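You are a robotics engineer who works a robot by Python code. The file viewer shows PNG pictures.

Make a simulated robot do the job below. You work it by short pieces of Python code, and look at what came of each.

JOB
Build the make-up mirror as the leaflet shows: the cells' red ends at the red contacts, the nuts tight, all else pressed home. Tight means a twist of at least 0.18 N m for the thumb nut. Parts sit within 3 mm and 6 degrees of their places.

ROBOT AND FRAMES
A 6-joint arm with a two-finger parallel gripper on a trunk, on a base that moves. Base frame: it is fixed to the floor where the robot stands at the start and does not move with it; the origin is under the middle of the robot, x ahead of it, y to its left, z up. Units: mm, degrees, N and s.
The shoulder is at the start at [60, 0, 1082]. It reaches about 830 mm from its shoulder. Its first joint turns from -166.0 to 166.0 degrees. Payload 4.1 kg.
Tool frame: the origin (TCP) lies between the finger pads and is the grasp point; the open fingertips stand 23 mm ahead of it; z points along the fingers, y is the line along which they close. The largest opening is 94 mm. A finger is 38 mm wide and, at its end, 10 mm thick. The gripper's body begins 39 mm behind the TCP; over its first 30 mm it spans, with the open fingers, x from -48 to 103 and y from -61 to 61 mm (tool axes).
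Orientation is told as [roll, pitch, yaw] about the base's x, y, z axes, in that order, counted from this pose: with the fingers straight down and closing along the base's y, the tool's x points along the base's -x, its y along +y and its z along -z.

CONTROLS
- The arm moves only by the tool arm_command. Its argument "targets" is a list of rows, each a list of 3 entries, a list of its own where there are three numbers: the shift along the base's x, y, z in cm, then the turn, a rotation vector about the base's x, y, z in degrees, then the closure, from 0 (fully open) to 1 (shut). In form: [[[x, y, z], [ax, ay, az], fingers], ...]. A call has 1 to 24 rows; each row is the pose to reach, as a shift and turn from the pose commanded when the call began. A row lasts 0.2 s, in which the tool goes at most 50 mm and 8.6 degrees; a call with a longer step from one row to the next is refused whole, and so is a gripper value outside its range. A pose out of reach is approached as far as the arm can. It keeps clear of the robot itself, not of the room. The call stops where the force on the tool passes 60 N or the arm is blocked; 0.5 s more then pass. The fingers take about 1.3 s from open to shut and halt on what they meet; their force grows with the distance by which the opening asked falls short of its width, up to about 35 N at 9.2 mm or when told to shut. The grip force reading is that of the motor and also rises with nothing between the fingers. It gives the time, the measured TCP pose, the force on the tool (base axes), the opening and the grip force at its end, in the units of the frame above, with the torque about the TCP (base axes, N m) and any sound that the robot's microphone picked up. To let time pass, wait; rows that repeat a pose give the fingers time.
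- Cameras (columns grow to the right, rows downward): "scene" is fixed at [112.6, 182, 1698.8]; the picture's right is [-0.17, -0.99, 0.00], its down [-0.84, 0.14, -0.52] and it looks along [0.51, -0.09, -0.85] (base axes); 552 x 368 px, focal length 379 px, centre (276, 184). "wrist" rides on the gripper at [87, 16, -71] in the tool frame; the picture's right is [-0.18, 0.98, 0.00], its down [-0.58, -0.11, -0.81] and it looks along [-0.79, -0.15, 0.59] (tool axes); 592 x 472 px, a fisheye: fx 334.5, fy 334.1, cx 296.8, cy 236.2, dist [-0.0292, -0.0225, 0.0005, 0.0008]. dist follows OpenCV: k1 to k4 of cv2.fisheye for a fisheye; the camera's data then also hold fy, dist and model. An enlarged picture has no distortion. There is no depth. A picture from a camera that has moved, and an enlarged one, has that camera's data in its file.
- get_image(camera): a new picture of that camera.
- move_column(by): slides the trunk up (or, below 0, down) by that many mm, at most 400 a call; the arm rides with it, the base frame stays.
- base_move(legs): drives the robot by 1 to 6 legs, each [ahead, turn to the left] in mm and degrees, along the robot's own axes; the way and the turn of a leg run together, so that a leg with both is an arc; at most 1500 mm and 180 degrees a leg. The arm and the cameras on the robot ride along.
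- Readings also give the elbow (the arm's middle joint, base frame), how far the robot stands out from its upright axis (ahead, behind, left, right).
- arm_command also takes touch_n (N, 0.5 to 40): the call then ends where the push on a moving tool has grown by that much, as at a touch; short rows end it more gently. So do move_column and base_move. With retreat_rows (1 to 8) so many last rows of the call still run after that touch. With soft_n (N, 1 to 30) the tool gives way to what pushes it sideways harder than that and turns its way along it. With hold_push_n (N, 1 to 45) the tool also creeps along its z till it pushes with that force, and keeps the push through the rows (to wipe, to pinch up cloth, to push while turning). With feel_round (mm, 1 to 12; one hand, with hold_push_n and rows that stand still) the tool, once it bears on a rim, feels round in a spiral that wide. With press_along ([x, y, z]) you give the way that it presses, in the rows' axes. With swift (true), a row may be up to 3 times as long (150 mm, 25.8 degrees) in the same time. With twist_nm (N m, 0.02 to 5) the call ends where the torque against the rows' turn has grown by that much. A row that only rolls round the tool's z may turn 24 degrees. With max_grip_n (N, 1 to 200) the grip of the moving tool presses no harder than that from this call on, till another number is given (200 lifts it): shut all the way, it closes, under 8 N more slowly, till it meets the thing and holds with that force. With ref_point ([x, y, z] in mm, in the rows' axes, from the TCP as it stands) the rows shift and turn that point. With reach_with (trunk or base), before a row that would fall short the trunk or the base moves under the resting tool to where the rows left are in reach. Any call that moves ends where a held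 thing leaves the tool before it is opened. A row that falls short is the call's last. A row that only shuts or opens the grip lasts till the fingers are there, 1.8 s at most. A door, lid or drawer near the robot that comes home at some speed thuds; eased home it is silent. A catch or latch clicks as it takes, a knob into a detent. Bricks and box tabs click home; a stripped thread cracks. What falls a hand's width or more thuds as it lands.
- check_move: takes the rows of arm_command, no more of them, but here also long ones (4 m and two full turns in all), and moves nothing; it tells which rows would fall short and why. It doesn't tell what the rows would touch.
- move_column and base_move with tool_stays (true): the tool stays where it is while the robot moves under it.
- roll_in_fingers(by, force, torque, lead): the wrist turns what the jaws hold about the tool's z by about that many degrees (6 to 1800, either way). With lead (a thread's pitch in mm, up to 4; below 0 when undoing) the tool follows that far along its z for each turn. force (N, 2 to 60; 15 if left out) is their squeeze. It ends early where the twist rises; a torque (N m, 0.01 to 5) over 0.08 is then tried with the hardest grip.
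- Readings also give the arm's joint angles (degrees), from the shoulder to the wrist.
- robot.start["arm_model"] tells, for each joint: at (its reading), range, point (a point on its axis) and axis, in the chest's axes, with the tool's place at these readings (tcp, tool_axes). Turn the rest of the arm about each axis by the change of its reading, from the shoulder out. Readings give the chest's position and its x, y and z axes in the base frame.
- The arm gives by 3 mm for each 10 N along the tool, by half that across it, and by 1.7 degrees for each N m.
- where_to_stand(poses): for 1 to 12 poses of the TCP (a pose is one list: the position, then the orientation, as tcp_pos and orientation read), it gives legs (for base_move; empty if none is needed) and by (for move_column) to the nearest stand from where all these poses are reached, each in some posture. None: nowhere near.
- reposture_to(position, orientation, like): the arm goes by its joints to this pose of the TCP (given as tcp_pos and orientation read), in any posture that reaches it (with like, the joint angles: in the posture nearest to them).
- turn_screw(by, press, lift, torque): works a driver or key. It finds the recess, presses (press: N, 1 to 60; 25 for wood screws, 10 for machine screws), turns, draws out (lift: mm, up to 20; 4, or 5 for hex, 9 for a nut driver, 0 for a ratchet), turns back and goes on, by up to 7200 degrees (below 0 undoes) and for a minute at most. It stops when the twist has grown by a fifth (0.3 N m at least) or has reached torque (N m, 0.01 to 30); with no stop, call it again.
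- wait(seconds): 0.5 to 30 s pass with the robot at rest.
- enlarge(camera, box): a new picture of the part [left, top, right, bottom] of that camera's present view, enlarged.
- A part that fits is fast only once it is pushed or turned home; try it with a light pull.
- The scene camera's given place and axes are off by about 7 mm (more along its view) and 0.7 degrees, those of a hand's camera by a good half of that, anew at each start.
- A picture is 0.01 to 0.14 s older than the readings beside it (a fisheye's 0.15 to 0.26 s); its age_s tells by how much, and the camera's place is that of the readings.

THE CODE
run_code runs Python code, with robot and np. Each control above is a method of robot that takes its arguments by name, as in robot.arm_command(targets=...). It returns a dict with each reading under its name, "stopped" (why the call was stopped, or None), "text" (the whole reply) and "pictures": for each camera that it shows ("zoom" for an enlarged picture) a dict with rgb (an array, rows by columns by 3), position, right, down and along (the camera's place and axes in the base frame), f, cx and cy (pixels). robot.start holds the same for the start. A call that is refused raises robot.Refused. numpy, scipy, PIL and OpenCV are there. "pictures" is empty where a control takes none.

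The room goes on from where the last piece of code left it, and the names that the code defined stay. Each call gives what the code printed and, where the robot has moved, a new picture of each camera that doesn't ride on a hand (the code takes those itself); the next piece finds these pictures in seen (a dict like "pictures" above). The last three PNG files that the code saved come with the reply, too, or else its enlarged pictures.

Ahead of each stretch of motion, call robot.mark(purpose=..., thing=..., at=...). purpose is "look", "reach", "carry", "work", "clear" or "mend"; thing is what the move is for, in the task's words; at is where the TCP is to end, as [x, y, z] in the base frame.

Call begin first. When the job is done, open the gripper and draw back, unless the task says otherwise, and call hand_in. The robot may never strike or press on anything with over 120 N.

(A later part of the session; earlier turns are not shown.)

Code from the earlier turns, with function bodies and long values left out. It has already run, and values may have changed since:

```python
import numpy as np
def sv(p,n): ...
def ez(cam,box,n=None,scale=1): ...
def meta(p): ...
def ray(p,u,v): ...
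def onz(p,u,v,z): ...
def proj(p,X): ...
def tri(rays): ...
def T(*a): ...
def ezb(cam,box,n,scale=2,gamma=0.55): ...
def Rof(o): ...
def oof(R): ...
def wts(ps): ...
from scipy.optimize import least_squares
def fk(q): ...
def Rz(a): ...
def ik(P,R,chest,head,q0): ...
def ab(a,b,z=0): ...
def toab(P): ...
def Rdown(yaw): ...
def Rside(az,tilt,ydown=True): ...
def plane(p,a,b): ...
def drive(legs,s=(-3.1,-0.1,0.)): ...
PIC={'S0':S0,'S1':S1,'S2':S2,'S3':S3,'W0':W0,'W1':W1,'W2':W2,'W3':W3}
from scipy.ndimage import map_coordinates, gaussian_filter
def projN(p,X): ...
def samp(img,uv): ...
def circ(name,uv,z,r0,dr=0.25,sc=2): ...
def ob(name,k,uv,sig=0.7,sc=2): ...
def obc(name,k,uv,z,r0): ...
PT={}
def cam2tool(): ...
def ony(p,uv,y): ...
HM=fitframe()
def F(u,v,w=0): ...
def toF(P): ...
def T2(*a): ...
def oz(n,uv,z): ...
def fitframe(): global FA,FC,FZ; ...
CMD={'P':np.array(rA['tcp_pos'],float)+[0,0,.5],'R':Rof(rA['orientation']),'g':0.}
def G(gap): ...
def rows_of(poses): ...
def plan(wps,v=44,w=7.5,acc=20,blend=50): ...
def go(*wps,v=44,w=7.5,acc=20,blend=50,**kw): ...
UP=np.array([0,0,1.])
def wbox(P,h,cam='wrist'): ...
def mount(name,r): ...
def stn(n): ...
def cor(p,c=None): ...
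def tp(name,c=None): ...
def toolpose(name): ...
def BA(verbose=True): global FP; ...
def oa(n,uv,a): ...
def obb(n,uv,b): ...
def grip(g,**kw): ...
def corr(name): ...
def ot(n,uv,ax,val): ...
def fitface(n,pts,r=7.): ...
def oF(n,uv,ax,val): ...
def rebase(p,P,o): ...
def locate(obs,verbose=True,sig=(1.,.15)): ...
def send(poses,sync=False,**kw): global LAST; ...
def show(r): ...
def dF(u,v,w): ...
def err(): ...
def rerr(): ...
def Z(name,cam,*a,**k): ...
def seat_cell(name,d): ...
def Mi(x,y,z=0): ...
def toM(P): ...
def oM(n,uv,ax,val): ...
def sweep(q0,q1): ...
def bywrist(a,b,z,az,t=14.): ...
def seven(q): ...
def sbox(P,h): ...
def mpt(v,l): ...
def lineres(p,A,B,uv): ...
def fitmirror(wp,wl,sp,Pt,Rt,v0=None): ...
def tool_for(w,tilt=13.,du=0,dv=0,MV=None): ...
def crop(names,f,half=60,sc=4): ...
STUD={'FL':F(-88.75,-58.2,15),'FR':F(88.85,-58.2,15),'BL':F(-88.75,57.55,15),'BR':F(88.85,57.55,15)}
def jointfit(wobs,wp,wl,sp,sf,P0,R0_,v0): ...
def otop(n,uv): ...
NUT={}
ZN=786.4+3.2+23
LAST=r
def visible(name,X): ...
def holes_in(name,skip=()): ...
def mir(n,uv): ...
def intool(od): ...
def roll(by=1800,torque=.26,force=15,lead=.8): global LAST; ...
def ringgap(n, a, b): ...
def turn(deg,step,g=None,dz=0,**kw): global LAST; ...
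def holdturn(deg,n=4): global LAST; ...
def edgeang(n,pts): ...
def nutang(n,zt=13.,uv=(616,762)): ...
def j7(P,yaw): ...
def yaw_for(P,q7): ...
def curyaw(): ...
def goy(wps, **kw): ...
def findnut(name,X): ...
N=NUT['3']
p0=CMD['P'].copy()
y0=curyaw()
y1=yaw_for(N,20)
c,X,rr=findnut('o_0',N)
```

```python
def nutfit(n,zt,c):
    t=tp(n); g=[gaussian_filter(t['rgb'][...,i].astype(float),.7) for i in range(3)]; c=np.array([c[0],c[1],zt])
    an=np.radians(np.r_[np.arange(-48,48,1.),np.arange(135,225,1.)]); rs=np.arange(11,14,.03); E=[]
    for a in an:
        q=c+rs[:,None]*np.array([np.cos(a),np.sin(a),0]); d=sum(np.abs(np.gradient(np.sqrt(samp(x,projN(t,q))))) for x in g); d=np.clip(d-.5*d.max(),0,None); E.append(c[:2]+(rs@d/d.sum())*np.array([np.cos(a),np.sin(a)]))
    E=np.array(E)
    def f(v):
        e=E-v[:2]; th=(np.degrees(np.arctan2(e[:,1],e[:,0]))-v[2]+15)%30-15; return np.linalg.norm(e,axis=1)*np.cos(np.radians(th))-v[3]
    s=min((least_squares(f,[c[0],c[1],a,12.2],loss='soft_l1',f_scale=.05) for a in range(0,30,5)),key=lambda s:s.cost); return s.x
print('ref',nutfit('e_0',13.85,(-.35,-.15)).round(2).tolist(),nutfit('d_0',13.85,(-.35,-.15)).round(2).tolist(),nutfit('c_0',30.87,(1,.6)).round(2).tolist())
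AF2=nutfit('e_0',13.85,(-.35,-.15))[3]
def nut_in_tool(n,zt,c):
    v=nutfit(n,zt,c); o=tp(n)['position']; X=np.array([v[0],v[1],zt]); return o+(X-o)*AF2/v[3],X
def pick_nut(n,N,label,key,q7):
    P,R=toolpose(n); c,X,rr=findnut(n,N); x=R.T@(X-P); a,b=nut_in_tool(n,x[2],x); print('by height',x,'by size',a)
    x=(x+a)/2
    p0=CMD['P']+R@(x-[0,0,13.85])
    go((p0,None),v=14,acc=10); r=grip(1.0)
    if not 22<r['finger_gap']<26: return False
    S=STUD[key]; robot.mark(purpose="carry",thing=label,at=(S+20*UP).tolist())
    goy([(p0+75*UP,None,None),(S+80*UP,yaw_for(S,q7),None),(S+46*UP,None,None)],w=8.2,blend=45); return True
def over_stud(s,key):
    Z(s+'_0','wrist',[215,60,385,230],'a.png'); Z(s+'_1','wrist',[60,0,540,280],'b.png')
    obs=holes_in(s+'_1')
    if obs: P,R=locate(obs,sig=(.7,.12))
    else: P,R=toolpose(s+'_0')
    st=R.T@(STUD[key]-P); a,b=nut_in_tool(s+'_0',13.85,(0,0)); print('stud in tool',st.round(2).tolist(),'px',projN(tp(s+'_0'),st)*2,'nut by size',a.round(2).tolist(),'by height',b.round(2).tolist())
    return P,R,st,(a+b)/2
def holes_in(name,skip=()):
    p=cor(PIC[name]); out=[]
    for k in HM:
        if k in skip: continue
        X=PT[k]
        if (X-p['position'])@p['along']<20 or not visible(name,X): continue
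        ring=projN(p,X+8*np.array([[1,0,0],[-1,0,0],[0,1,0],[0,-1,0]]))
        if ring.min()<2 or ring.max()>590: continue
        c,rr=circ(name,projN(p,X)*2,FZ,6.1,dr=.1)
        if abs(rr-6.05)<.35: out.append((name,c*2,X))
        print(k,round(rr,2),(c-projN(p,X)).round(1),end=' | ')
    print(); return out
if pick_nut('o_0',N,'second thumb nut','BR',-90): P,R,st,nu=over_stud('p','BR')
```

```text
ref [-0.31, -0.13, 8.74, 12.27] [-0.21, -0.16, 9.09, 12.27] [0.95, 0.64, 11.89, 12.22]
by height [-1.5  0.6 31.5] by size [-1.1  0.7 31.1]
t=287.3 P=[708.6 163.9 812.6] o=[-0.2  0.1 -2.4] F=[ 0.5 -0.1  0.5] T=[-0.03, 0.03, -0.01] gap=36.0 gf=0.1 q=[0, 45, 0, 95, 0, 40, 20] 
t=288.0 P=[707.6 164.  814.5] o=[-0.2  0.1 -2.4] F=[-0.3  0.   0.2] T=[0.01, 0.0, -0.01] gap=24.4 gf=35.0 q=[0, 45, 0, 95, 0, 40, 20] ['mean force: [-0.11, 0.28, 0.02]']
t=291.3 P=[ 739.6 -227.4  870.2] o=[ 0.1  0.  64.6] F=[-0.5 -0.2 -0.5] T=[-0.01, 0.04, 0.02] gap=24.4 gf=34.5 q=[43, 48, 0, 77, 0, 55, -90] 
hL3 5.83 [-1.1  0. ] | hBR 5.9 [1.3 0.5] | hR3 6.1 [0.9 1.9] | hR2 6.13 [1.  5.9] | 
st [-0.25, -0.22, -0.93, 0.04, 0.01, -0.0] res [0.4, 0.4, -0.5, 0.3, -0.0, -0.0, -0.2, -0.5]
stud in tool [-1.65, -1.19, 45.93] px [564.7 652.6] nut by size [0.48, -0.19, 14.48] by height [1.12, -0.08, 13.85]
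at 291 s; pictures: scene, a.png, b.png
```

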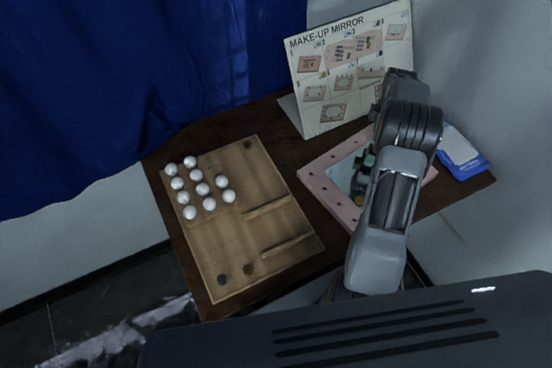

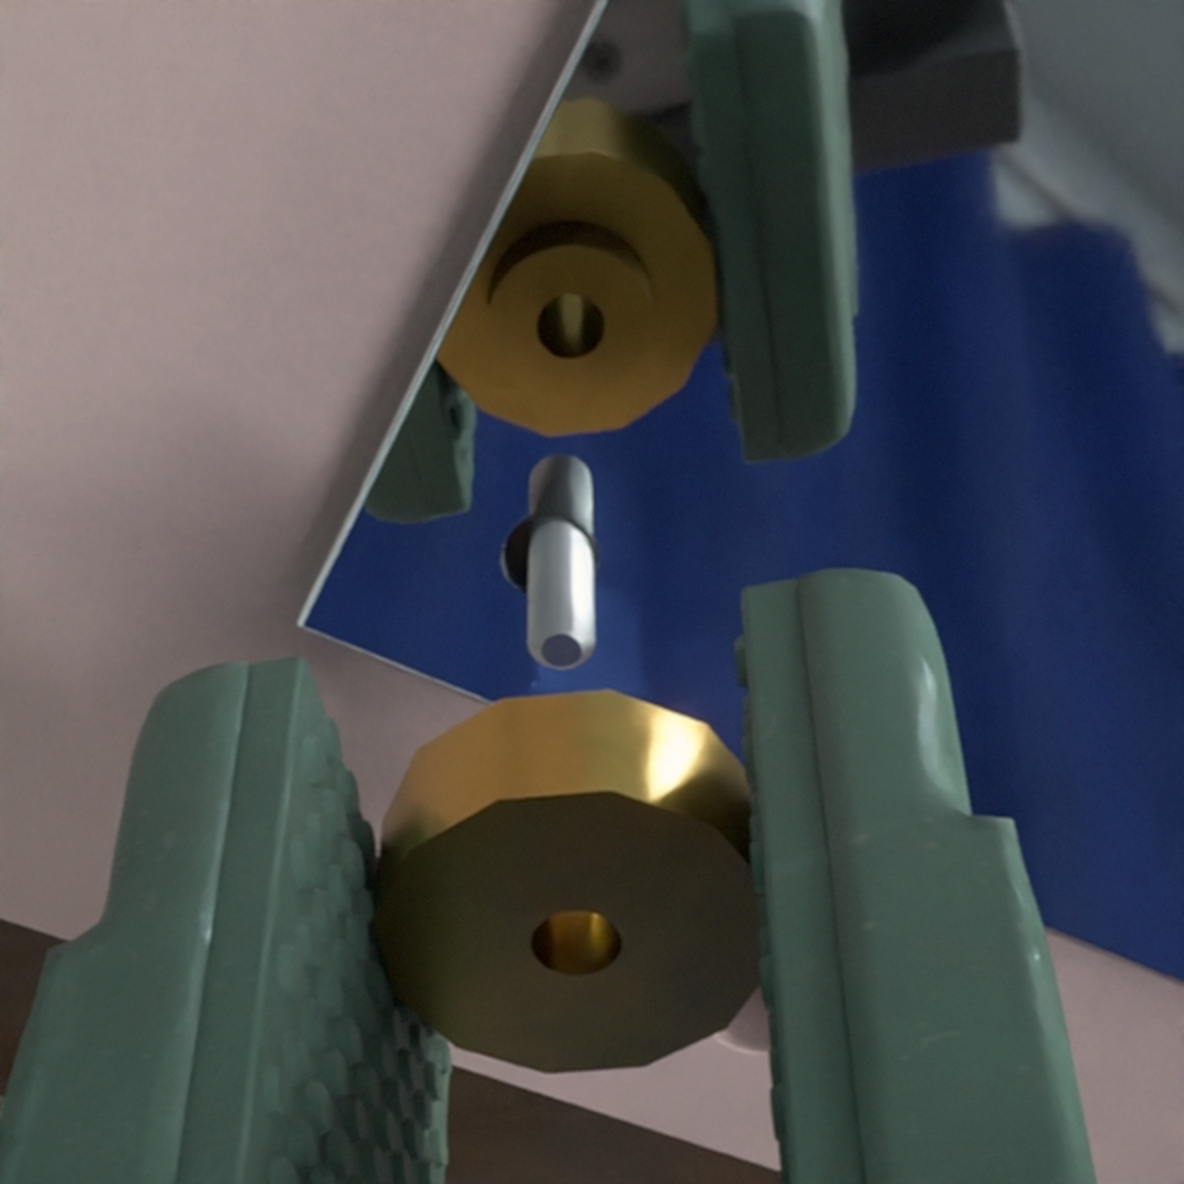

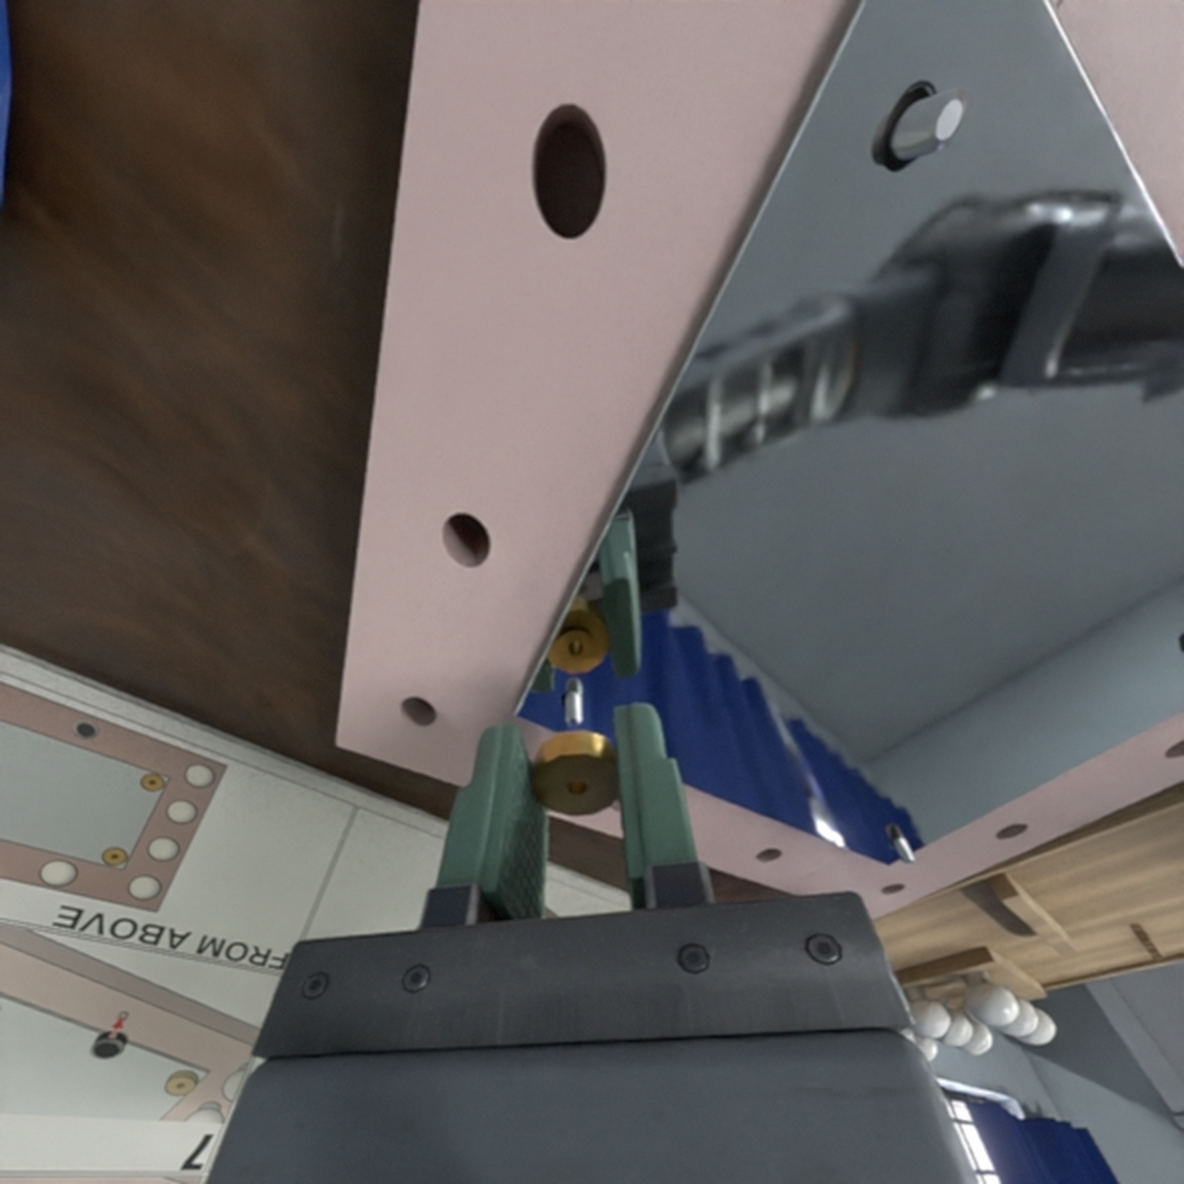

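```python
def nut_stereo(n,top,bot,P,R,hn=12.8):
    X,d=mir(n,bot); o=R.T@(X-P); d=R.T@d; o2,d2=ray(tp(n),top[0]/2,top[1]/2)
    t=np.linalg.lstsq(np.c_[d,-d2],o2+[0,0,hn]-o,rcond=None)[0]; return (o+t[0]*d-[0,0,hn]+o2+t[1]*d2)/2
def set_nut(nu,st,R):
    d=st-nu; p0=CMD['P']+R@np.array([d[0],d[1],0]); gap=st[2]-nu[2]-12.8
    go((p0-(gap-3)*UP,None),v=10,acc=9)
    r=go((p0-(gap+13)*UP,None),v=2.5,acc=3,touch_n=4); s=p0[2]-CMD['P'][2]-gap; print('slid onto the stud by',s); return s
ns=nut_stereo('p_0',(577,942),(571,325),P,R); s2=ot('p_0',(561,651),2,st[2]); print(ns,nu,s2)
slid=set_nut((ns+nu)/2,(st+s2)/2,R)
Z('q_0','wrist',[215,95,375,255],'a.png')
```

```text
[ 0.3 -0.1 14.8] [ 0.8 -0.1 14.2] [-1.5 -1.4 45.9]
t=292.1 P=[ 742.5 -225.3  855.4] o=[ 0.2  0.  64.6] F=[ 0.3  0.  -1.7] T=[-0.02, 0.01, -0.03] gap=24.4 gf=35.0 q=[43, 50, 0, 77, 0, 53, -90] 
t=293.5 P=[ 742.9 -225.3  853. ] o=[ 0.1  0.  64.6] F=[-0.2 -0.2  1.2] T=[-0.02, 0.03, 0.01] gap=24.4 gf=34.9 q=[43, 50, 0, 77, 0, 53, -90] ["stopped in row 5: the force on the tool changed by as much as was asked; the commanded pose now lies on the row's line, as far along as the tool got"]
slid onto the stud by -0.23597872129267827
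at 294 s; pictures: scene, a.png
```

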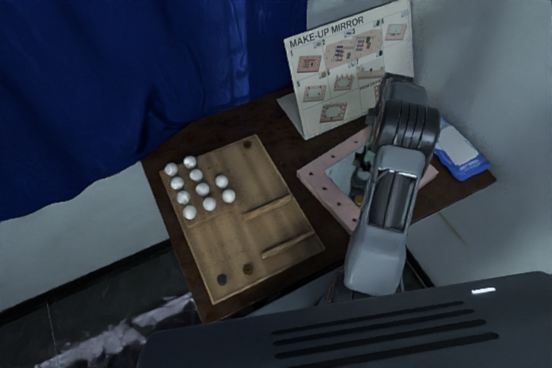

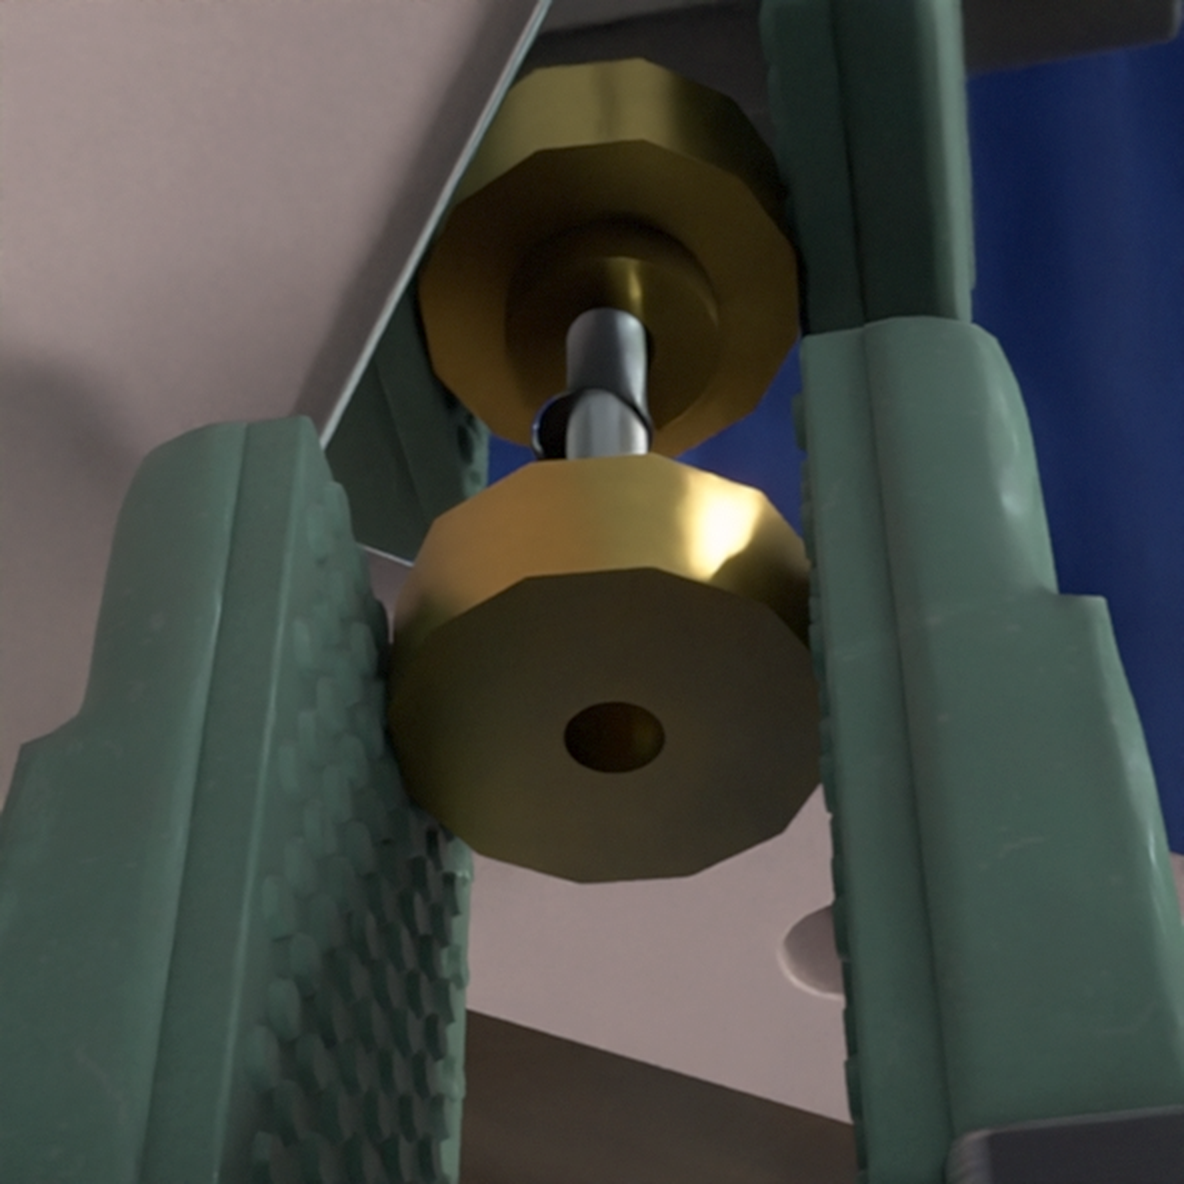

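```python
Z('q_1','wrist',[60,0,540,280]); Z('q_2','wrist',[268,110,328,170],'a.png',gamma=.5)
P,R=locate(holes_in('q_1'),sig=(.7,.12)); st=R.T@(STUD['BR']-P); print('stud',st.round(2).tolist(),toF(P))
print('nut',nut_in_tool('q_0',14.5,(.5,0)))
for a,b in [((641,140),(652,568)),((537,151),(526,577))]: print('ring',nut_stereo('q_0',b,a,P,R,9.))
```

```text
hL3 6.05 [-1.2  0.6] | hBR 5.98 [-0.3  0.7] | hR3 6.14 [-1.3  1.7] | hR2 6.21 [-2.5  4.6] | 
st [0.52, -0.34, -0.44, 0.04, 0.01, 0.02] res [-0.0, -0.2, -0.3, 0.1, 0.3, -0.2, 0.4, -0.2]
stud [1.55, 0.11, 27.93] [88.1 58.9 42.9]
nut (array([ 0.2, -0.1, 14.8]), array([ 0.5, -0.1, 14.5]))
ring [11.9  4.  15. ]
ring [12.4 -2.5 15.1]
at 294 s; pictures: a.png
```

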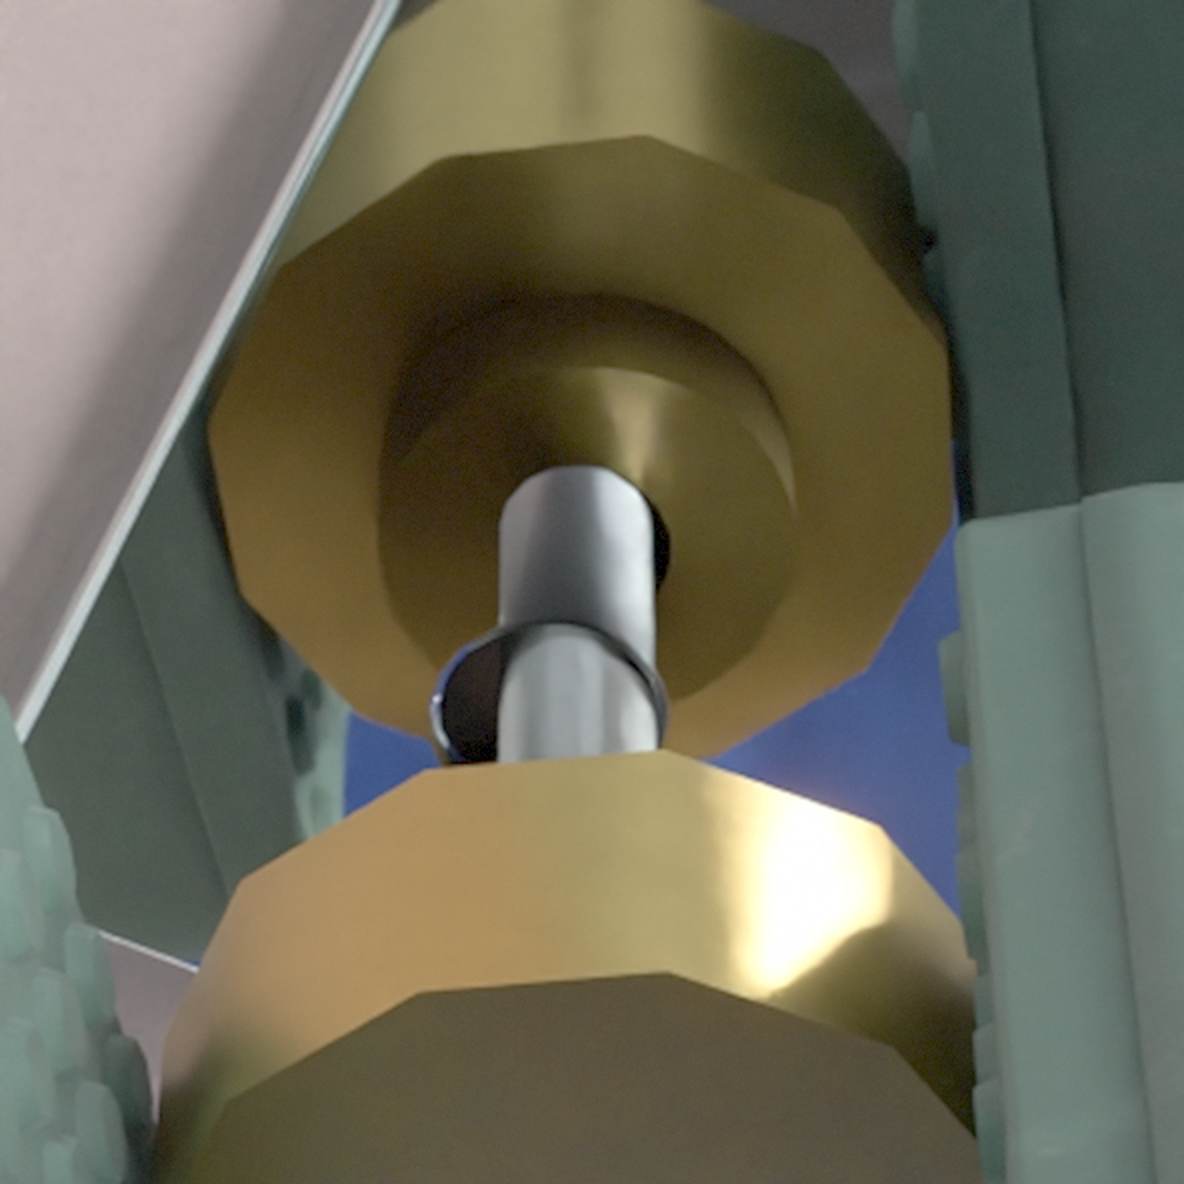

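```python
pA=CMD['P'].copy(); p0=pA+R@np.array([1.3,0,0])
r=go((p0-.3*UP,None),(p0-13*UP,None),v=1.5,acc=3,blend=.3,touch_n=5); print('went down',pA[2]-CMD['P'][2])
Z('r_0','wrist',[215,95,375,255],'a.png')
```

```text
t=295.5 P=[ 741.6 -226.2  845.8] o=[ 0.1  0.  64.6] F=[-1.4  0.2  0.2] T=[-0.01, -0.01, 0.01] gap=24.4 gf=34.8 q=[43, 51, 0, 77, 0, 52, -90] ["stopped in row 7: the force on the tool changed by as much as was asked; the commanded pose now lies on the row's line, as far along as the tool got"]
went down 7.2000000000000455
at 296 s; pictures: scene, a.png
```

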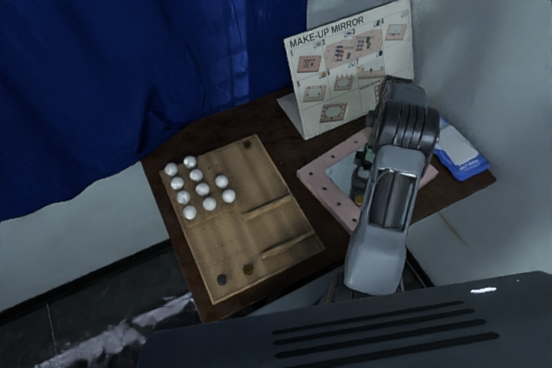

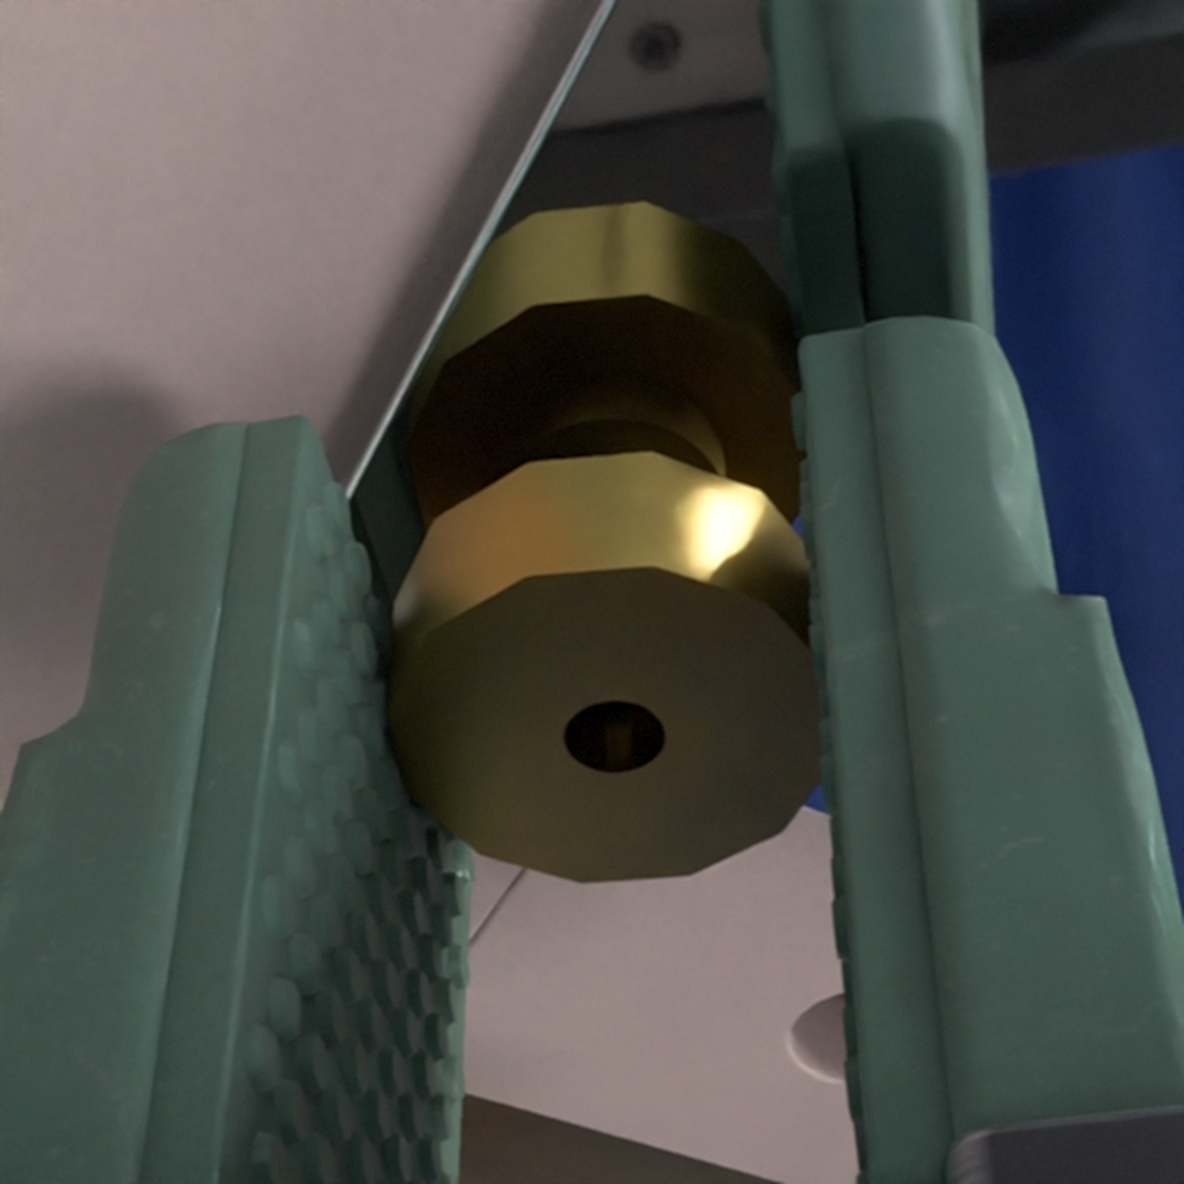

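```python
def call(rows,**kw):
    global LAST
    r=robot.arm_command(targets=rows,**kw); LAST=r; show(r); return r
def ramp(deg,step):
    n=int(np.ceil(abs(deg)/step))+1; u=np.r_[.5,np.ones(n-2),.5] if n>2 else np.ones(n); return deg*np.cumsum(u)/u.sum()
def stroke(deg,dz=-.4,step=22,twist=.13,release=True):
    rows=[[[0,0,dz/10],[0,0,0],1.]]+[[[0,0,dz/10],[0,0,-a],1.] for a in ramp(deg,step)]
    q0=LAST['joint angles'][6]; r=call(rows,twist_nm=twist); done=r['joint angles'][6]-q0
    CMD['g']=1.
    if r['stopped']: CMD['R']=Rof(r['orientation']); CMD['P']=np.array(r['tcp_pos'],float)
    else: CMD['R']=Rz(-deg)@CMD['R']; CMD['P']=CMD['P']+dz*UP
    return r,done
def back(deg,dz=-.3):
    g=G(33); rows=[[[0,0,0],[0,0,0],g],[[0,0,dz/10],[0,0,0],g]]+[[[0,0,dz/10],[0,0,a],g] for a in ramp(deg,23)]
    rows.append([rows[-1][0],rows[-1][1],g]); rows.append([rows[-1][0],rows[-1][1],1.])
    r=call(rows); CMD['R']=Rz(deg)@CMD['R']; CMD['P']=CMD['P']+dz*UP; CMD['g']=1.; return r
robot.mark(purpose="work",thing="second thumb nut, turn tight",at=(CMD['P']-3*UP).tolist())
r,tot=stroke(160-LAST['joint angles'][6],dz=-.8); print(tot)
Z('s_0','wrist',[215,95,375,255],'a.png')
```

```text
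t=298.8 P=[ 741.4 -226.8  845.5] o=[  0.1  -0.1 174.2] F=[-0.1  0.2 -0.7] T=[0.0, -0.03, 0.02] gap=24.4 gf=35.2 q=[43, 51, 0, 77, 0, 52, 160] 
250.29999999999998
at 299 s; pictures: scene, a.png
```

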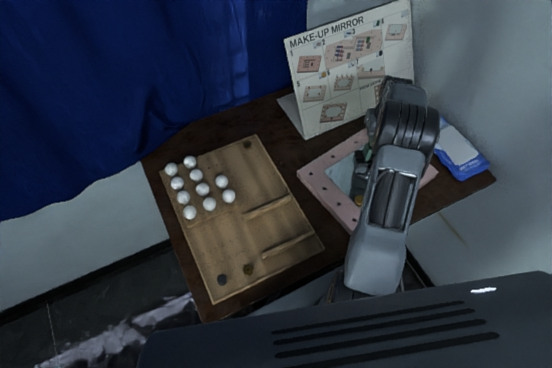

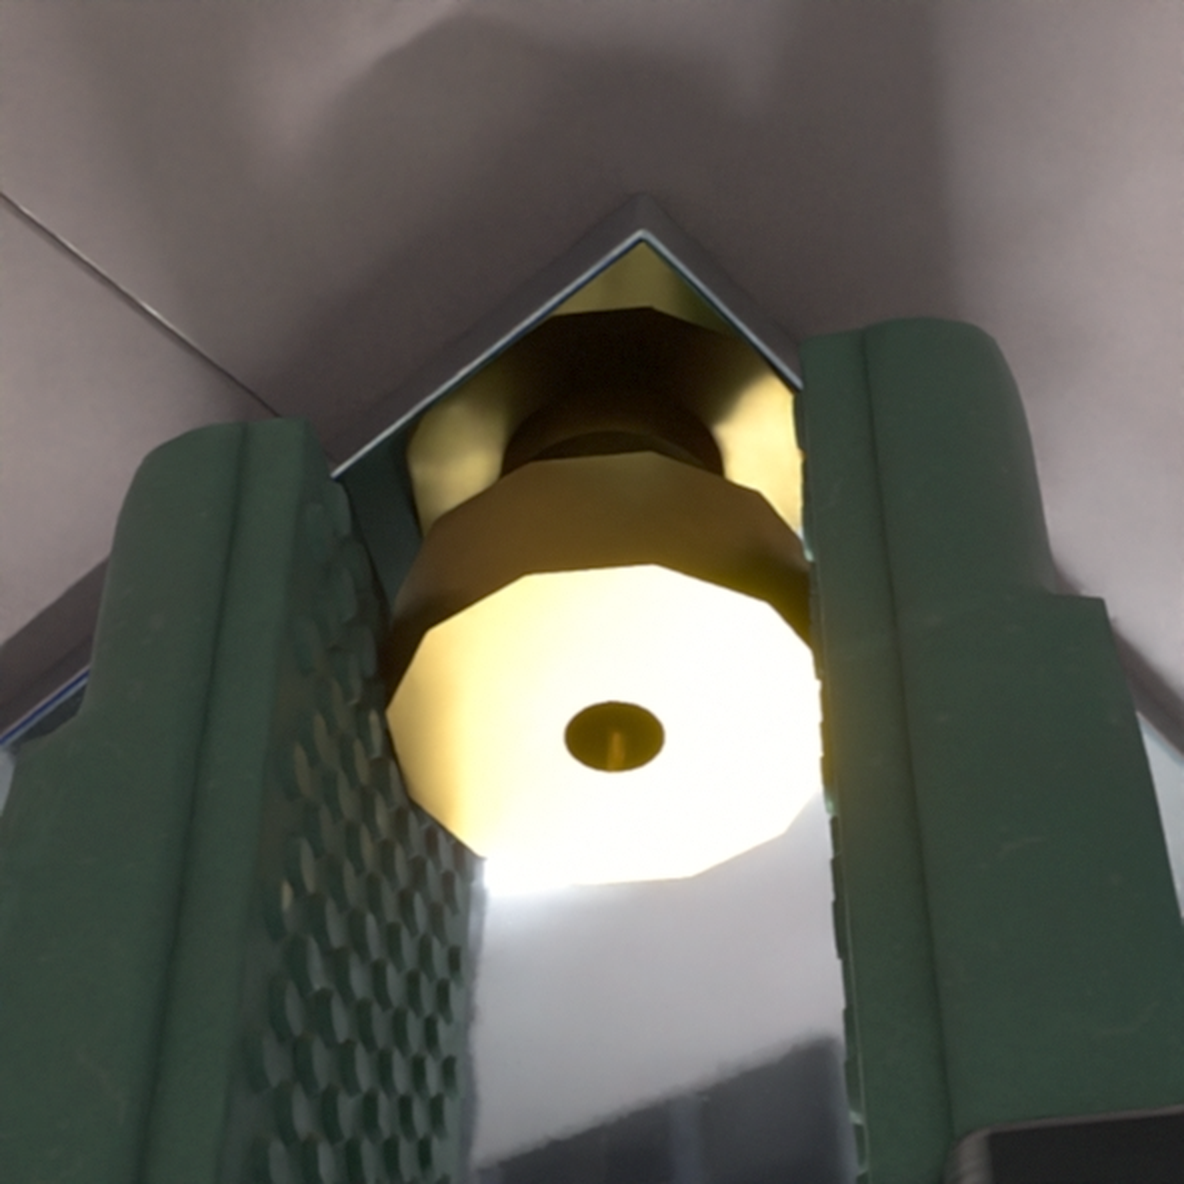

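```python
print(ringgap('r_0',(652,451),(643,295)),ringgap('s_0',(652,451),(651,306)))
def rundown(tot):
    while tot<1900:
        back(LAST['joint angles'][6]+160)
        r,d=stroke(320) if tot+320<1260 else stroke(320,step=15)
        tot+=d; print('   total',round(tot))
        if r['stopped']: break
    return tot
tot=rundown(tot)
Z('t_0','wrist',[215,95,375,255],'a.png')
```

```text
6.924129948253949 6.4156345313241445
t=304.0 P=[ 742.4 -227.   843.8] o=[  0.   -0.2 134.6] F=[ 1.  -0.4  0.5] T=[0.01, -0.01, 0.04] gap=23.9 gf=35.0 q=[43, 51, 0, 77, 0, 52, -160] ['mean force: [0.38, 0.12, -0.12]']
t=307.8 P=[ 741.9 -227.1  843.2] o=[  0.2  -0.1 174.5] F=[ 3.7 -0.4 -0.1] T=[0.01, -0.01, 0.0] gap=23.9 gf=34.8 q=[43, 51, 0, 77, 0, 52, 160] 
   total 571
t=312.5 P=[ 741.6 -227.3  842.9] o=[  0.1  -0.3 134.8] F=[ 0.7  0.4 -0.9] T=[0.05, -0.04, 0.0] gap=22.6 gf=34.9 q=[43, 51, 0, 77, 0, 52, -160] ['mean force: [-0.11, 0.05, 0.3]']
t=316.8 P=[ 741.5 -226.9  842.3] o=[  0.   -0.2 174.4] F=[ 0.   0.8 -0.8] T=[-0.02, -0.02, -0.02] gap=22.5 gf=35.4 q=[43, 51, 0, 77, 0, 52, 160] 
   total 891
t=322.3 P=[ 741.2 -225.6  844.5] o=[  0.2  -0.1 134.6] F=[0.6 1.1 2.7] T=[0.02, -0.02, 0.03] gap=22.5 gf=35.1 q=[43, 51, 0, 77, 0, 52, -160] ['mean force: [0.31, 0.39, 0.14]']
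t=326.1 P=[ 741.9 -227.3  842.5] o=[  0.1  -0.2 174.7] F=[ 0.9 -0.3  0.8] T=[0.0, 0.01, 0.03] gap=22.5 gf=35.1 q=[43, 51, 0, 77, 0, 52, 160] 
   total 1211
t=331.0 P=[ 741.8 -228.2  842.2] o=[  0.1  -0.2 134.6] F=[ 1.6  1.2 -0.1] T=[0.0, -0.12, -0.01] gap=22.5 gf=35.2 q=[43, 52, 0, 77, 0, 52, -160] ['mean force: [0.56, 0.49, -0.01]']
t=336.4 P=[ 741.8 -228.3  841.8] o=[  -0.1    0.  -101.5] F=[0.2 0.4 0.3] T=[0.02, 0.02, -0.05] gap=22.5 gf=35.2 q=[43, 51, 0, 77, 0, 52, 76] ['stopped in row 19: the torque grew by the amount asked; the commanded pose is now the measured one']
   total 1447
at 336 s; pictures: scene, a.png
```

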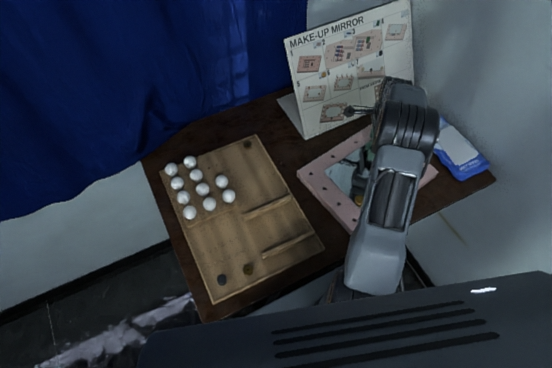

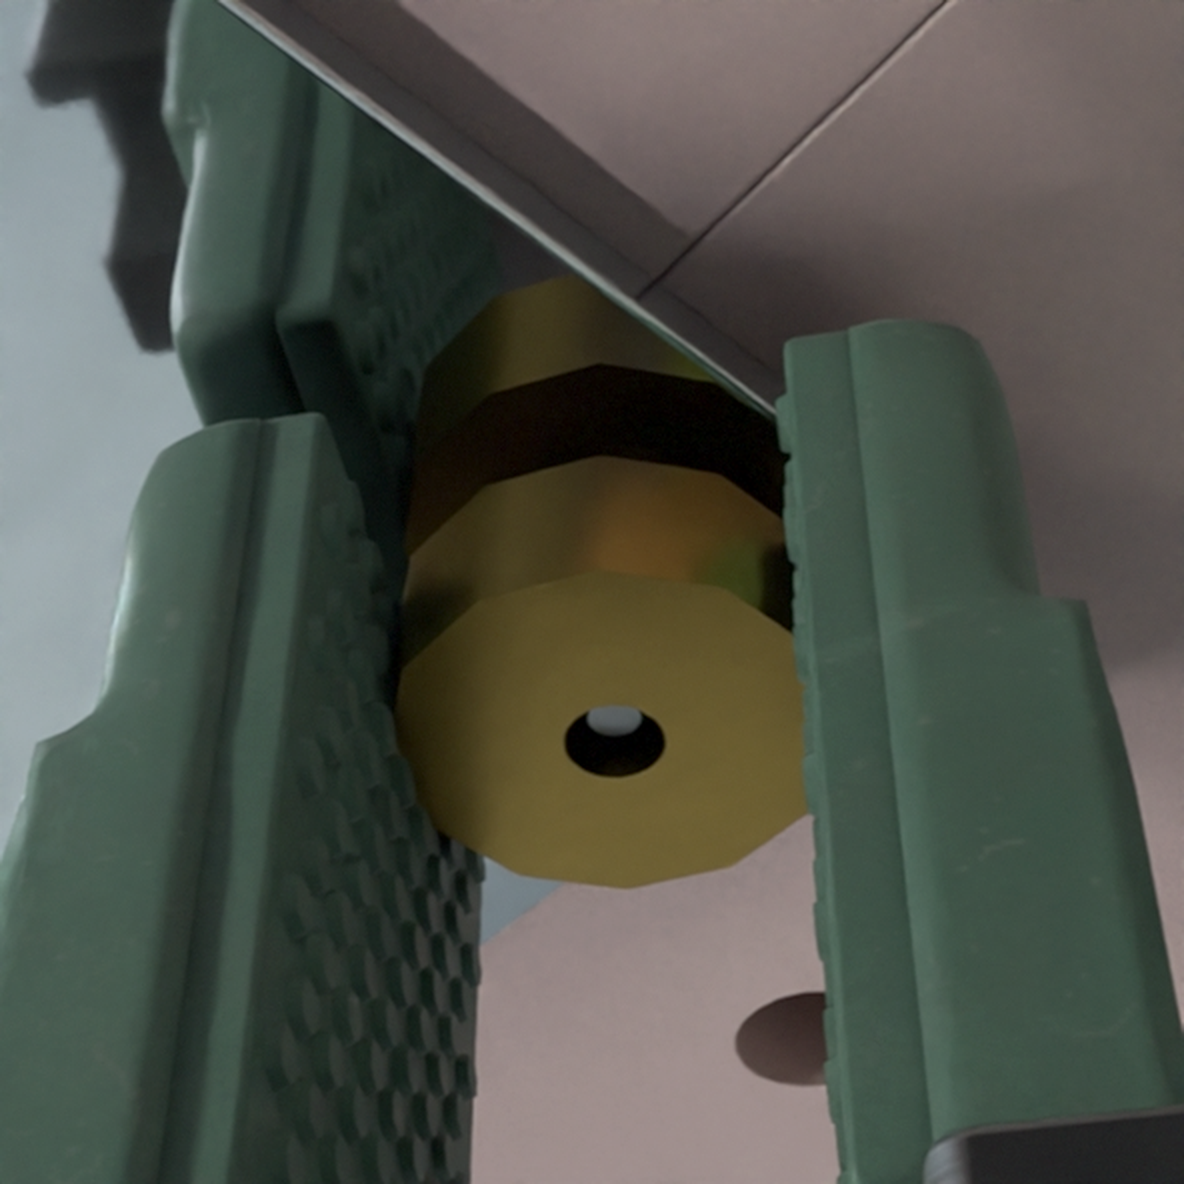

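```python
print(ringgap('t_0',(601,455),(599,364)), nutang('t_0',14.5,(615,741)).round(2).tolist())
def tighten(step=2.,n=10,want=.24,ang=True):
    for i in range(n):
        r=holdturn(step,2)
        if ang: Z('u_0','wrist',[215,95,375,255]); print('   nut in tool',nutang('u_0',14.5,(615,741)).round(2).tolist())
        if r['ft_torque'][2]>want: return True
    return False
print(tighten())
Z('u_0','wrist',[215,95,375,255],'a.png')
```

```text
3.8952733353258964 [0.16, -0.14, 21.97, 12.3]
t=337.0 P=[ 741.8 -228.4  841.8] o=[   0.     0.  -102.9] F=[-0.3  0.  -0.3] T=[-0.02, 0.02, 0.14] gap=22.5 gf=35.2 q=[43, 51, 0, 77, 0, 52, 77] 
   nut in tool [0.16, -0.14, 21.99, 12.3]
t=337.5 P=[ 741.8 -228.3  841.8] o=[  -0.1   -0.1 -104.9] F=[ 0.1 -0.8 -0.1] T=[0.02, 0.08, 0.1] gap=22.5 gf=34.9 q=[43, 51, 0, 77, 0, 52, 79] 
   nut in tool [0.16, -0.14, 21.94, 12.3]
t=338.0 P=[ 741.8 -228.3  841.8] o=[   0.    -0.2 -107. ] F=[ 0.4 -0.3  0. ] T=[0.0, -0.05, 0.14] gap=22.5 gf=34.8 q=[43, 52, 0, 77, 0, 52, 81] 
   nut in tool [0.16, -0.14, 21.77, 12.3]
t=338.5 P=[ 741.8 -228.3  841.8] o=[  -0.1    0.  -108.9] F=[-0.6  0.6  0.8] T=[0.0, 0.04, 0.09] gap=22.5 gf=34.8 q=[43, 52, 0, 77, 0, 52, 83] 
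   nut in tool [0.15, -0.14, 21.8, 12.29]
t=339.0 P=[ 741.8 -228.3  841.8] o=[   0.1   -0.1 -110.8] F=[ 0.1 -0.7  0.8] T=[0.03, 0.07, 0.16] gap=22.5 gf=35.4 q=[43, 52, 0, 77, 0, 52, 85] 
   nut in tool [0.16, -0.14, 21.79, 12.3]
t=339.5 P=[ 741.8 -228.3  841.8] o=[   0.    -0.2 -112.8] F=[1.4 0.1 0.3] T=[0.0, -0.04, 0.16] gap=22.5 gf=35.2 q=[43, 52, 0, 77, 0, 52, 87] 
   nut in tool [0.15, -0.14, 21.98, 12.29]
t=340.0 P=[ 741.8 -228.3  841.8] o=[   0.    -0.2 -115. ] F=[-0.9  0.4 -0.2] T=[0.04, -0.09, 0.16] gap=22.5 gf=35.0 q=[43, 52, 0, 77, 0, 52, 89] 
   nut in tool [0.15, -0.13, 21.9, 12.3]
t=340.5 P=[ 741.8 -228.3  841.8] o=[   0.1   -0.1 -116.7] F=[ 0.5 -0.3 -0.9] T=[0.04, 0.07, 0.09] gap=22.5 gf=35.0 q=[43, 52, 0, 77, 0, 52, 91] 
   nut in tool [0.15, -0.13, 21.99, 12.3]
t=341.0 P=[ 741.8 -228.3  841.8] o=[   0.    -0.1 -118.8] F=[0.8 0.8 0.2] T=[-0.02, -0.08, 0.16] gap=22.5 gf=35.1 q=[43, 52, 0, 77, 0, 52, 93] 
   nut in tool [0.15, -0.13, 22.02, 12.3]
t=341.5 P=[ 741.8 -228.3  841.8] o=[  -0.1   -0.2 -120.8] F=[-0.6 -0.3  1.6] T=[-0.04, 0.01, 0.09] gap=22.5 gf=34.8 q=[43, 52, 0, 77, 0, 52, 95] 
   nut in tool [0.14, -0.13, 22.08, 12.31]
False
at 342 s; pictures: scene, a.png
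```

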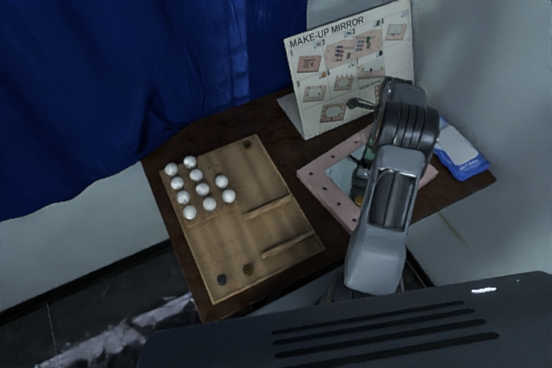

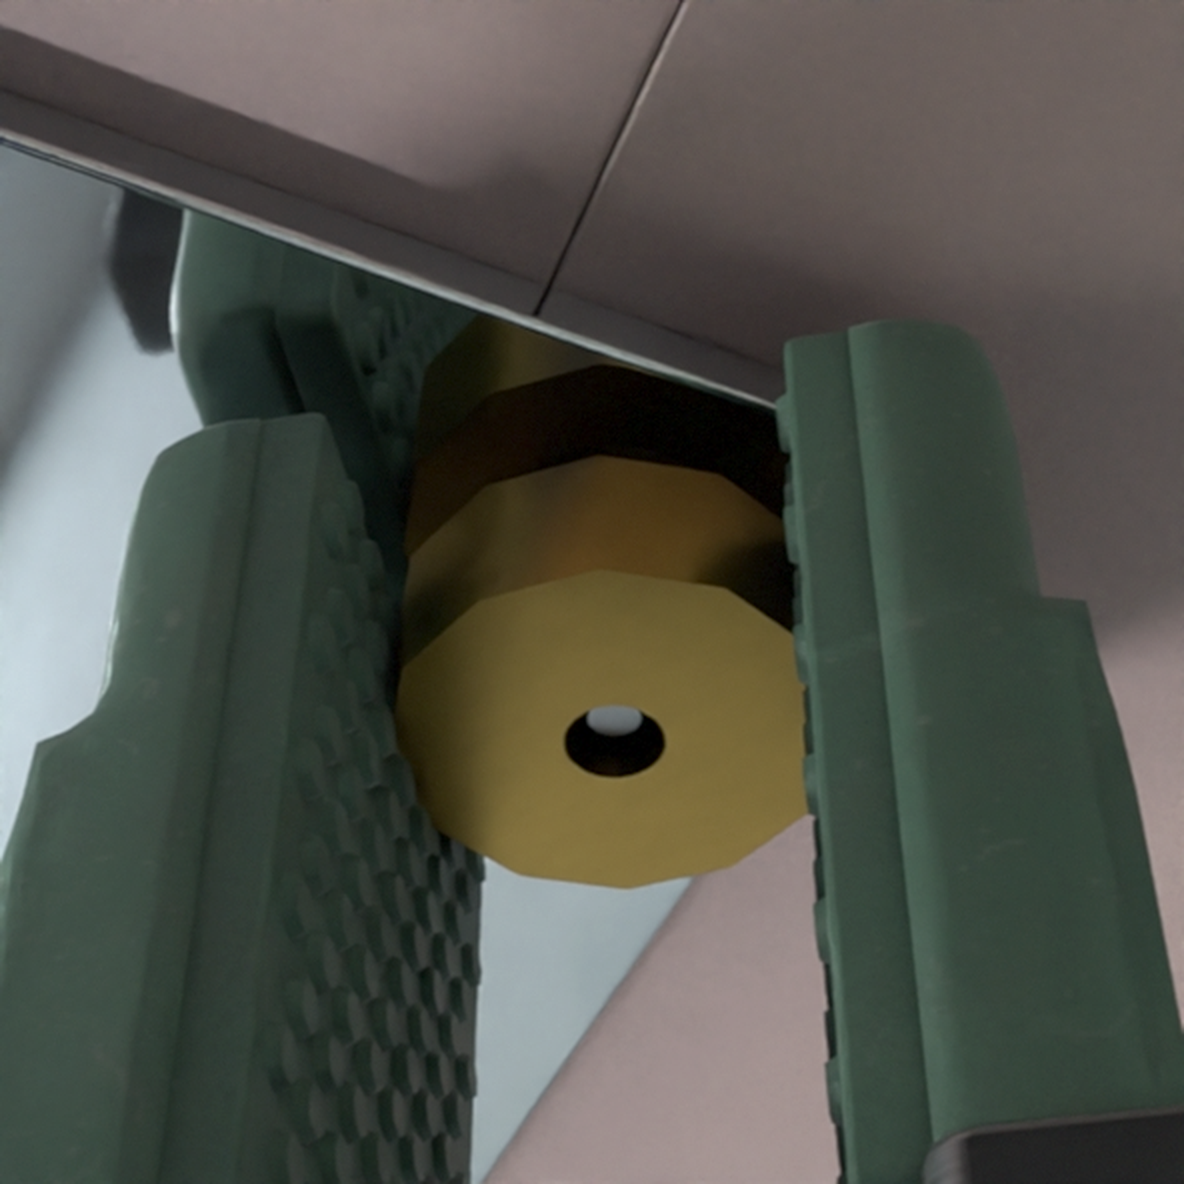

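```python
q0=LAST['joint angles'][6]
r=turn(165-q0,4,twist_nm=.18); print(r['joint angles'][6]-q0)
Z('u_0','wrist',[215,95,375,255],'a.png'); print('   nut in tool',nutang('u_0',14.5,(615,741)).round(2).tolist())
```

```text
t=347.1 P=[ 741.8 -228.3  841.7] o=[ -0.2  -0.1 169.3] F=[ 0.7 -0.2  0.4] T=[0.0, -0.03, 0.21] gap=22.5 gf=34.8 q=[43, 52, 0, 77, 0, 52, 165] 
69.60000000000001
   nut in tool [-0.23, 0.28, 12.95, 12.67]
at 347 s; pictures: scene, a.png
```

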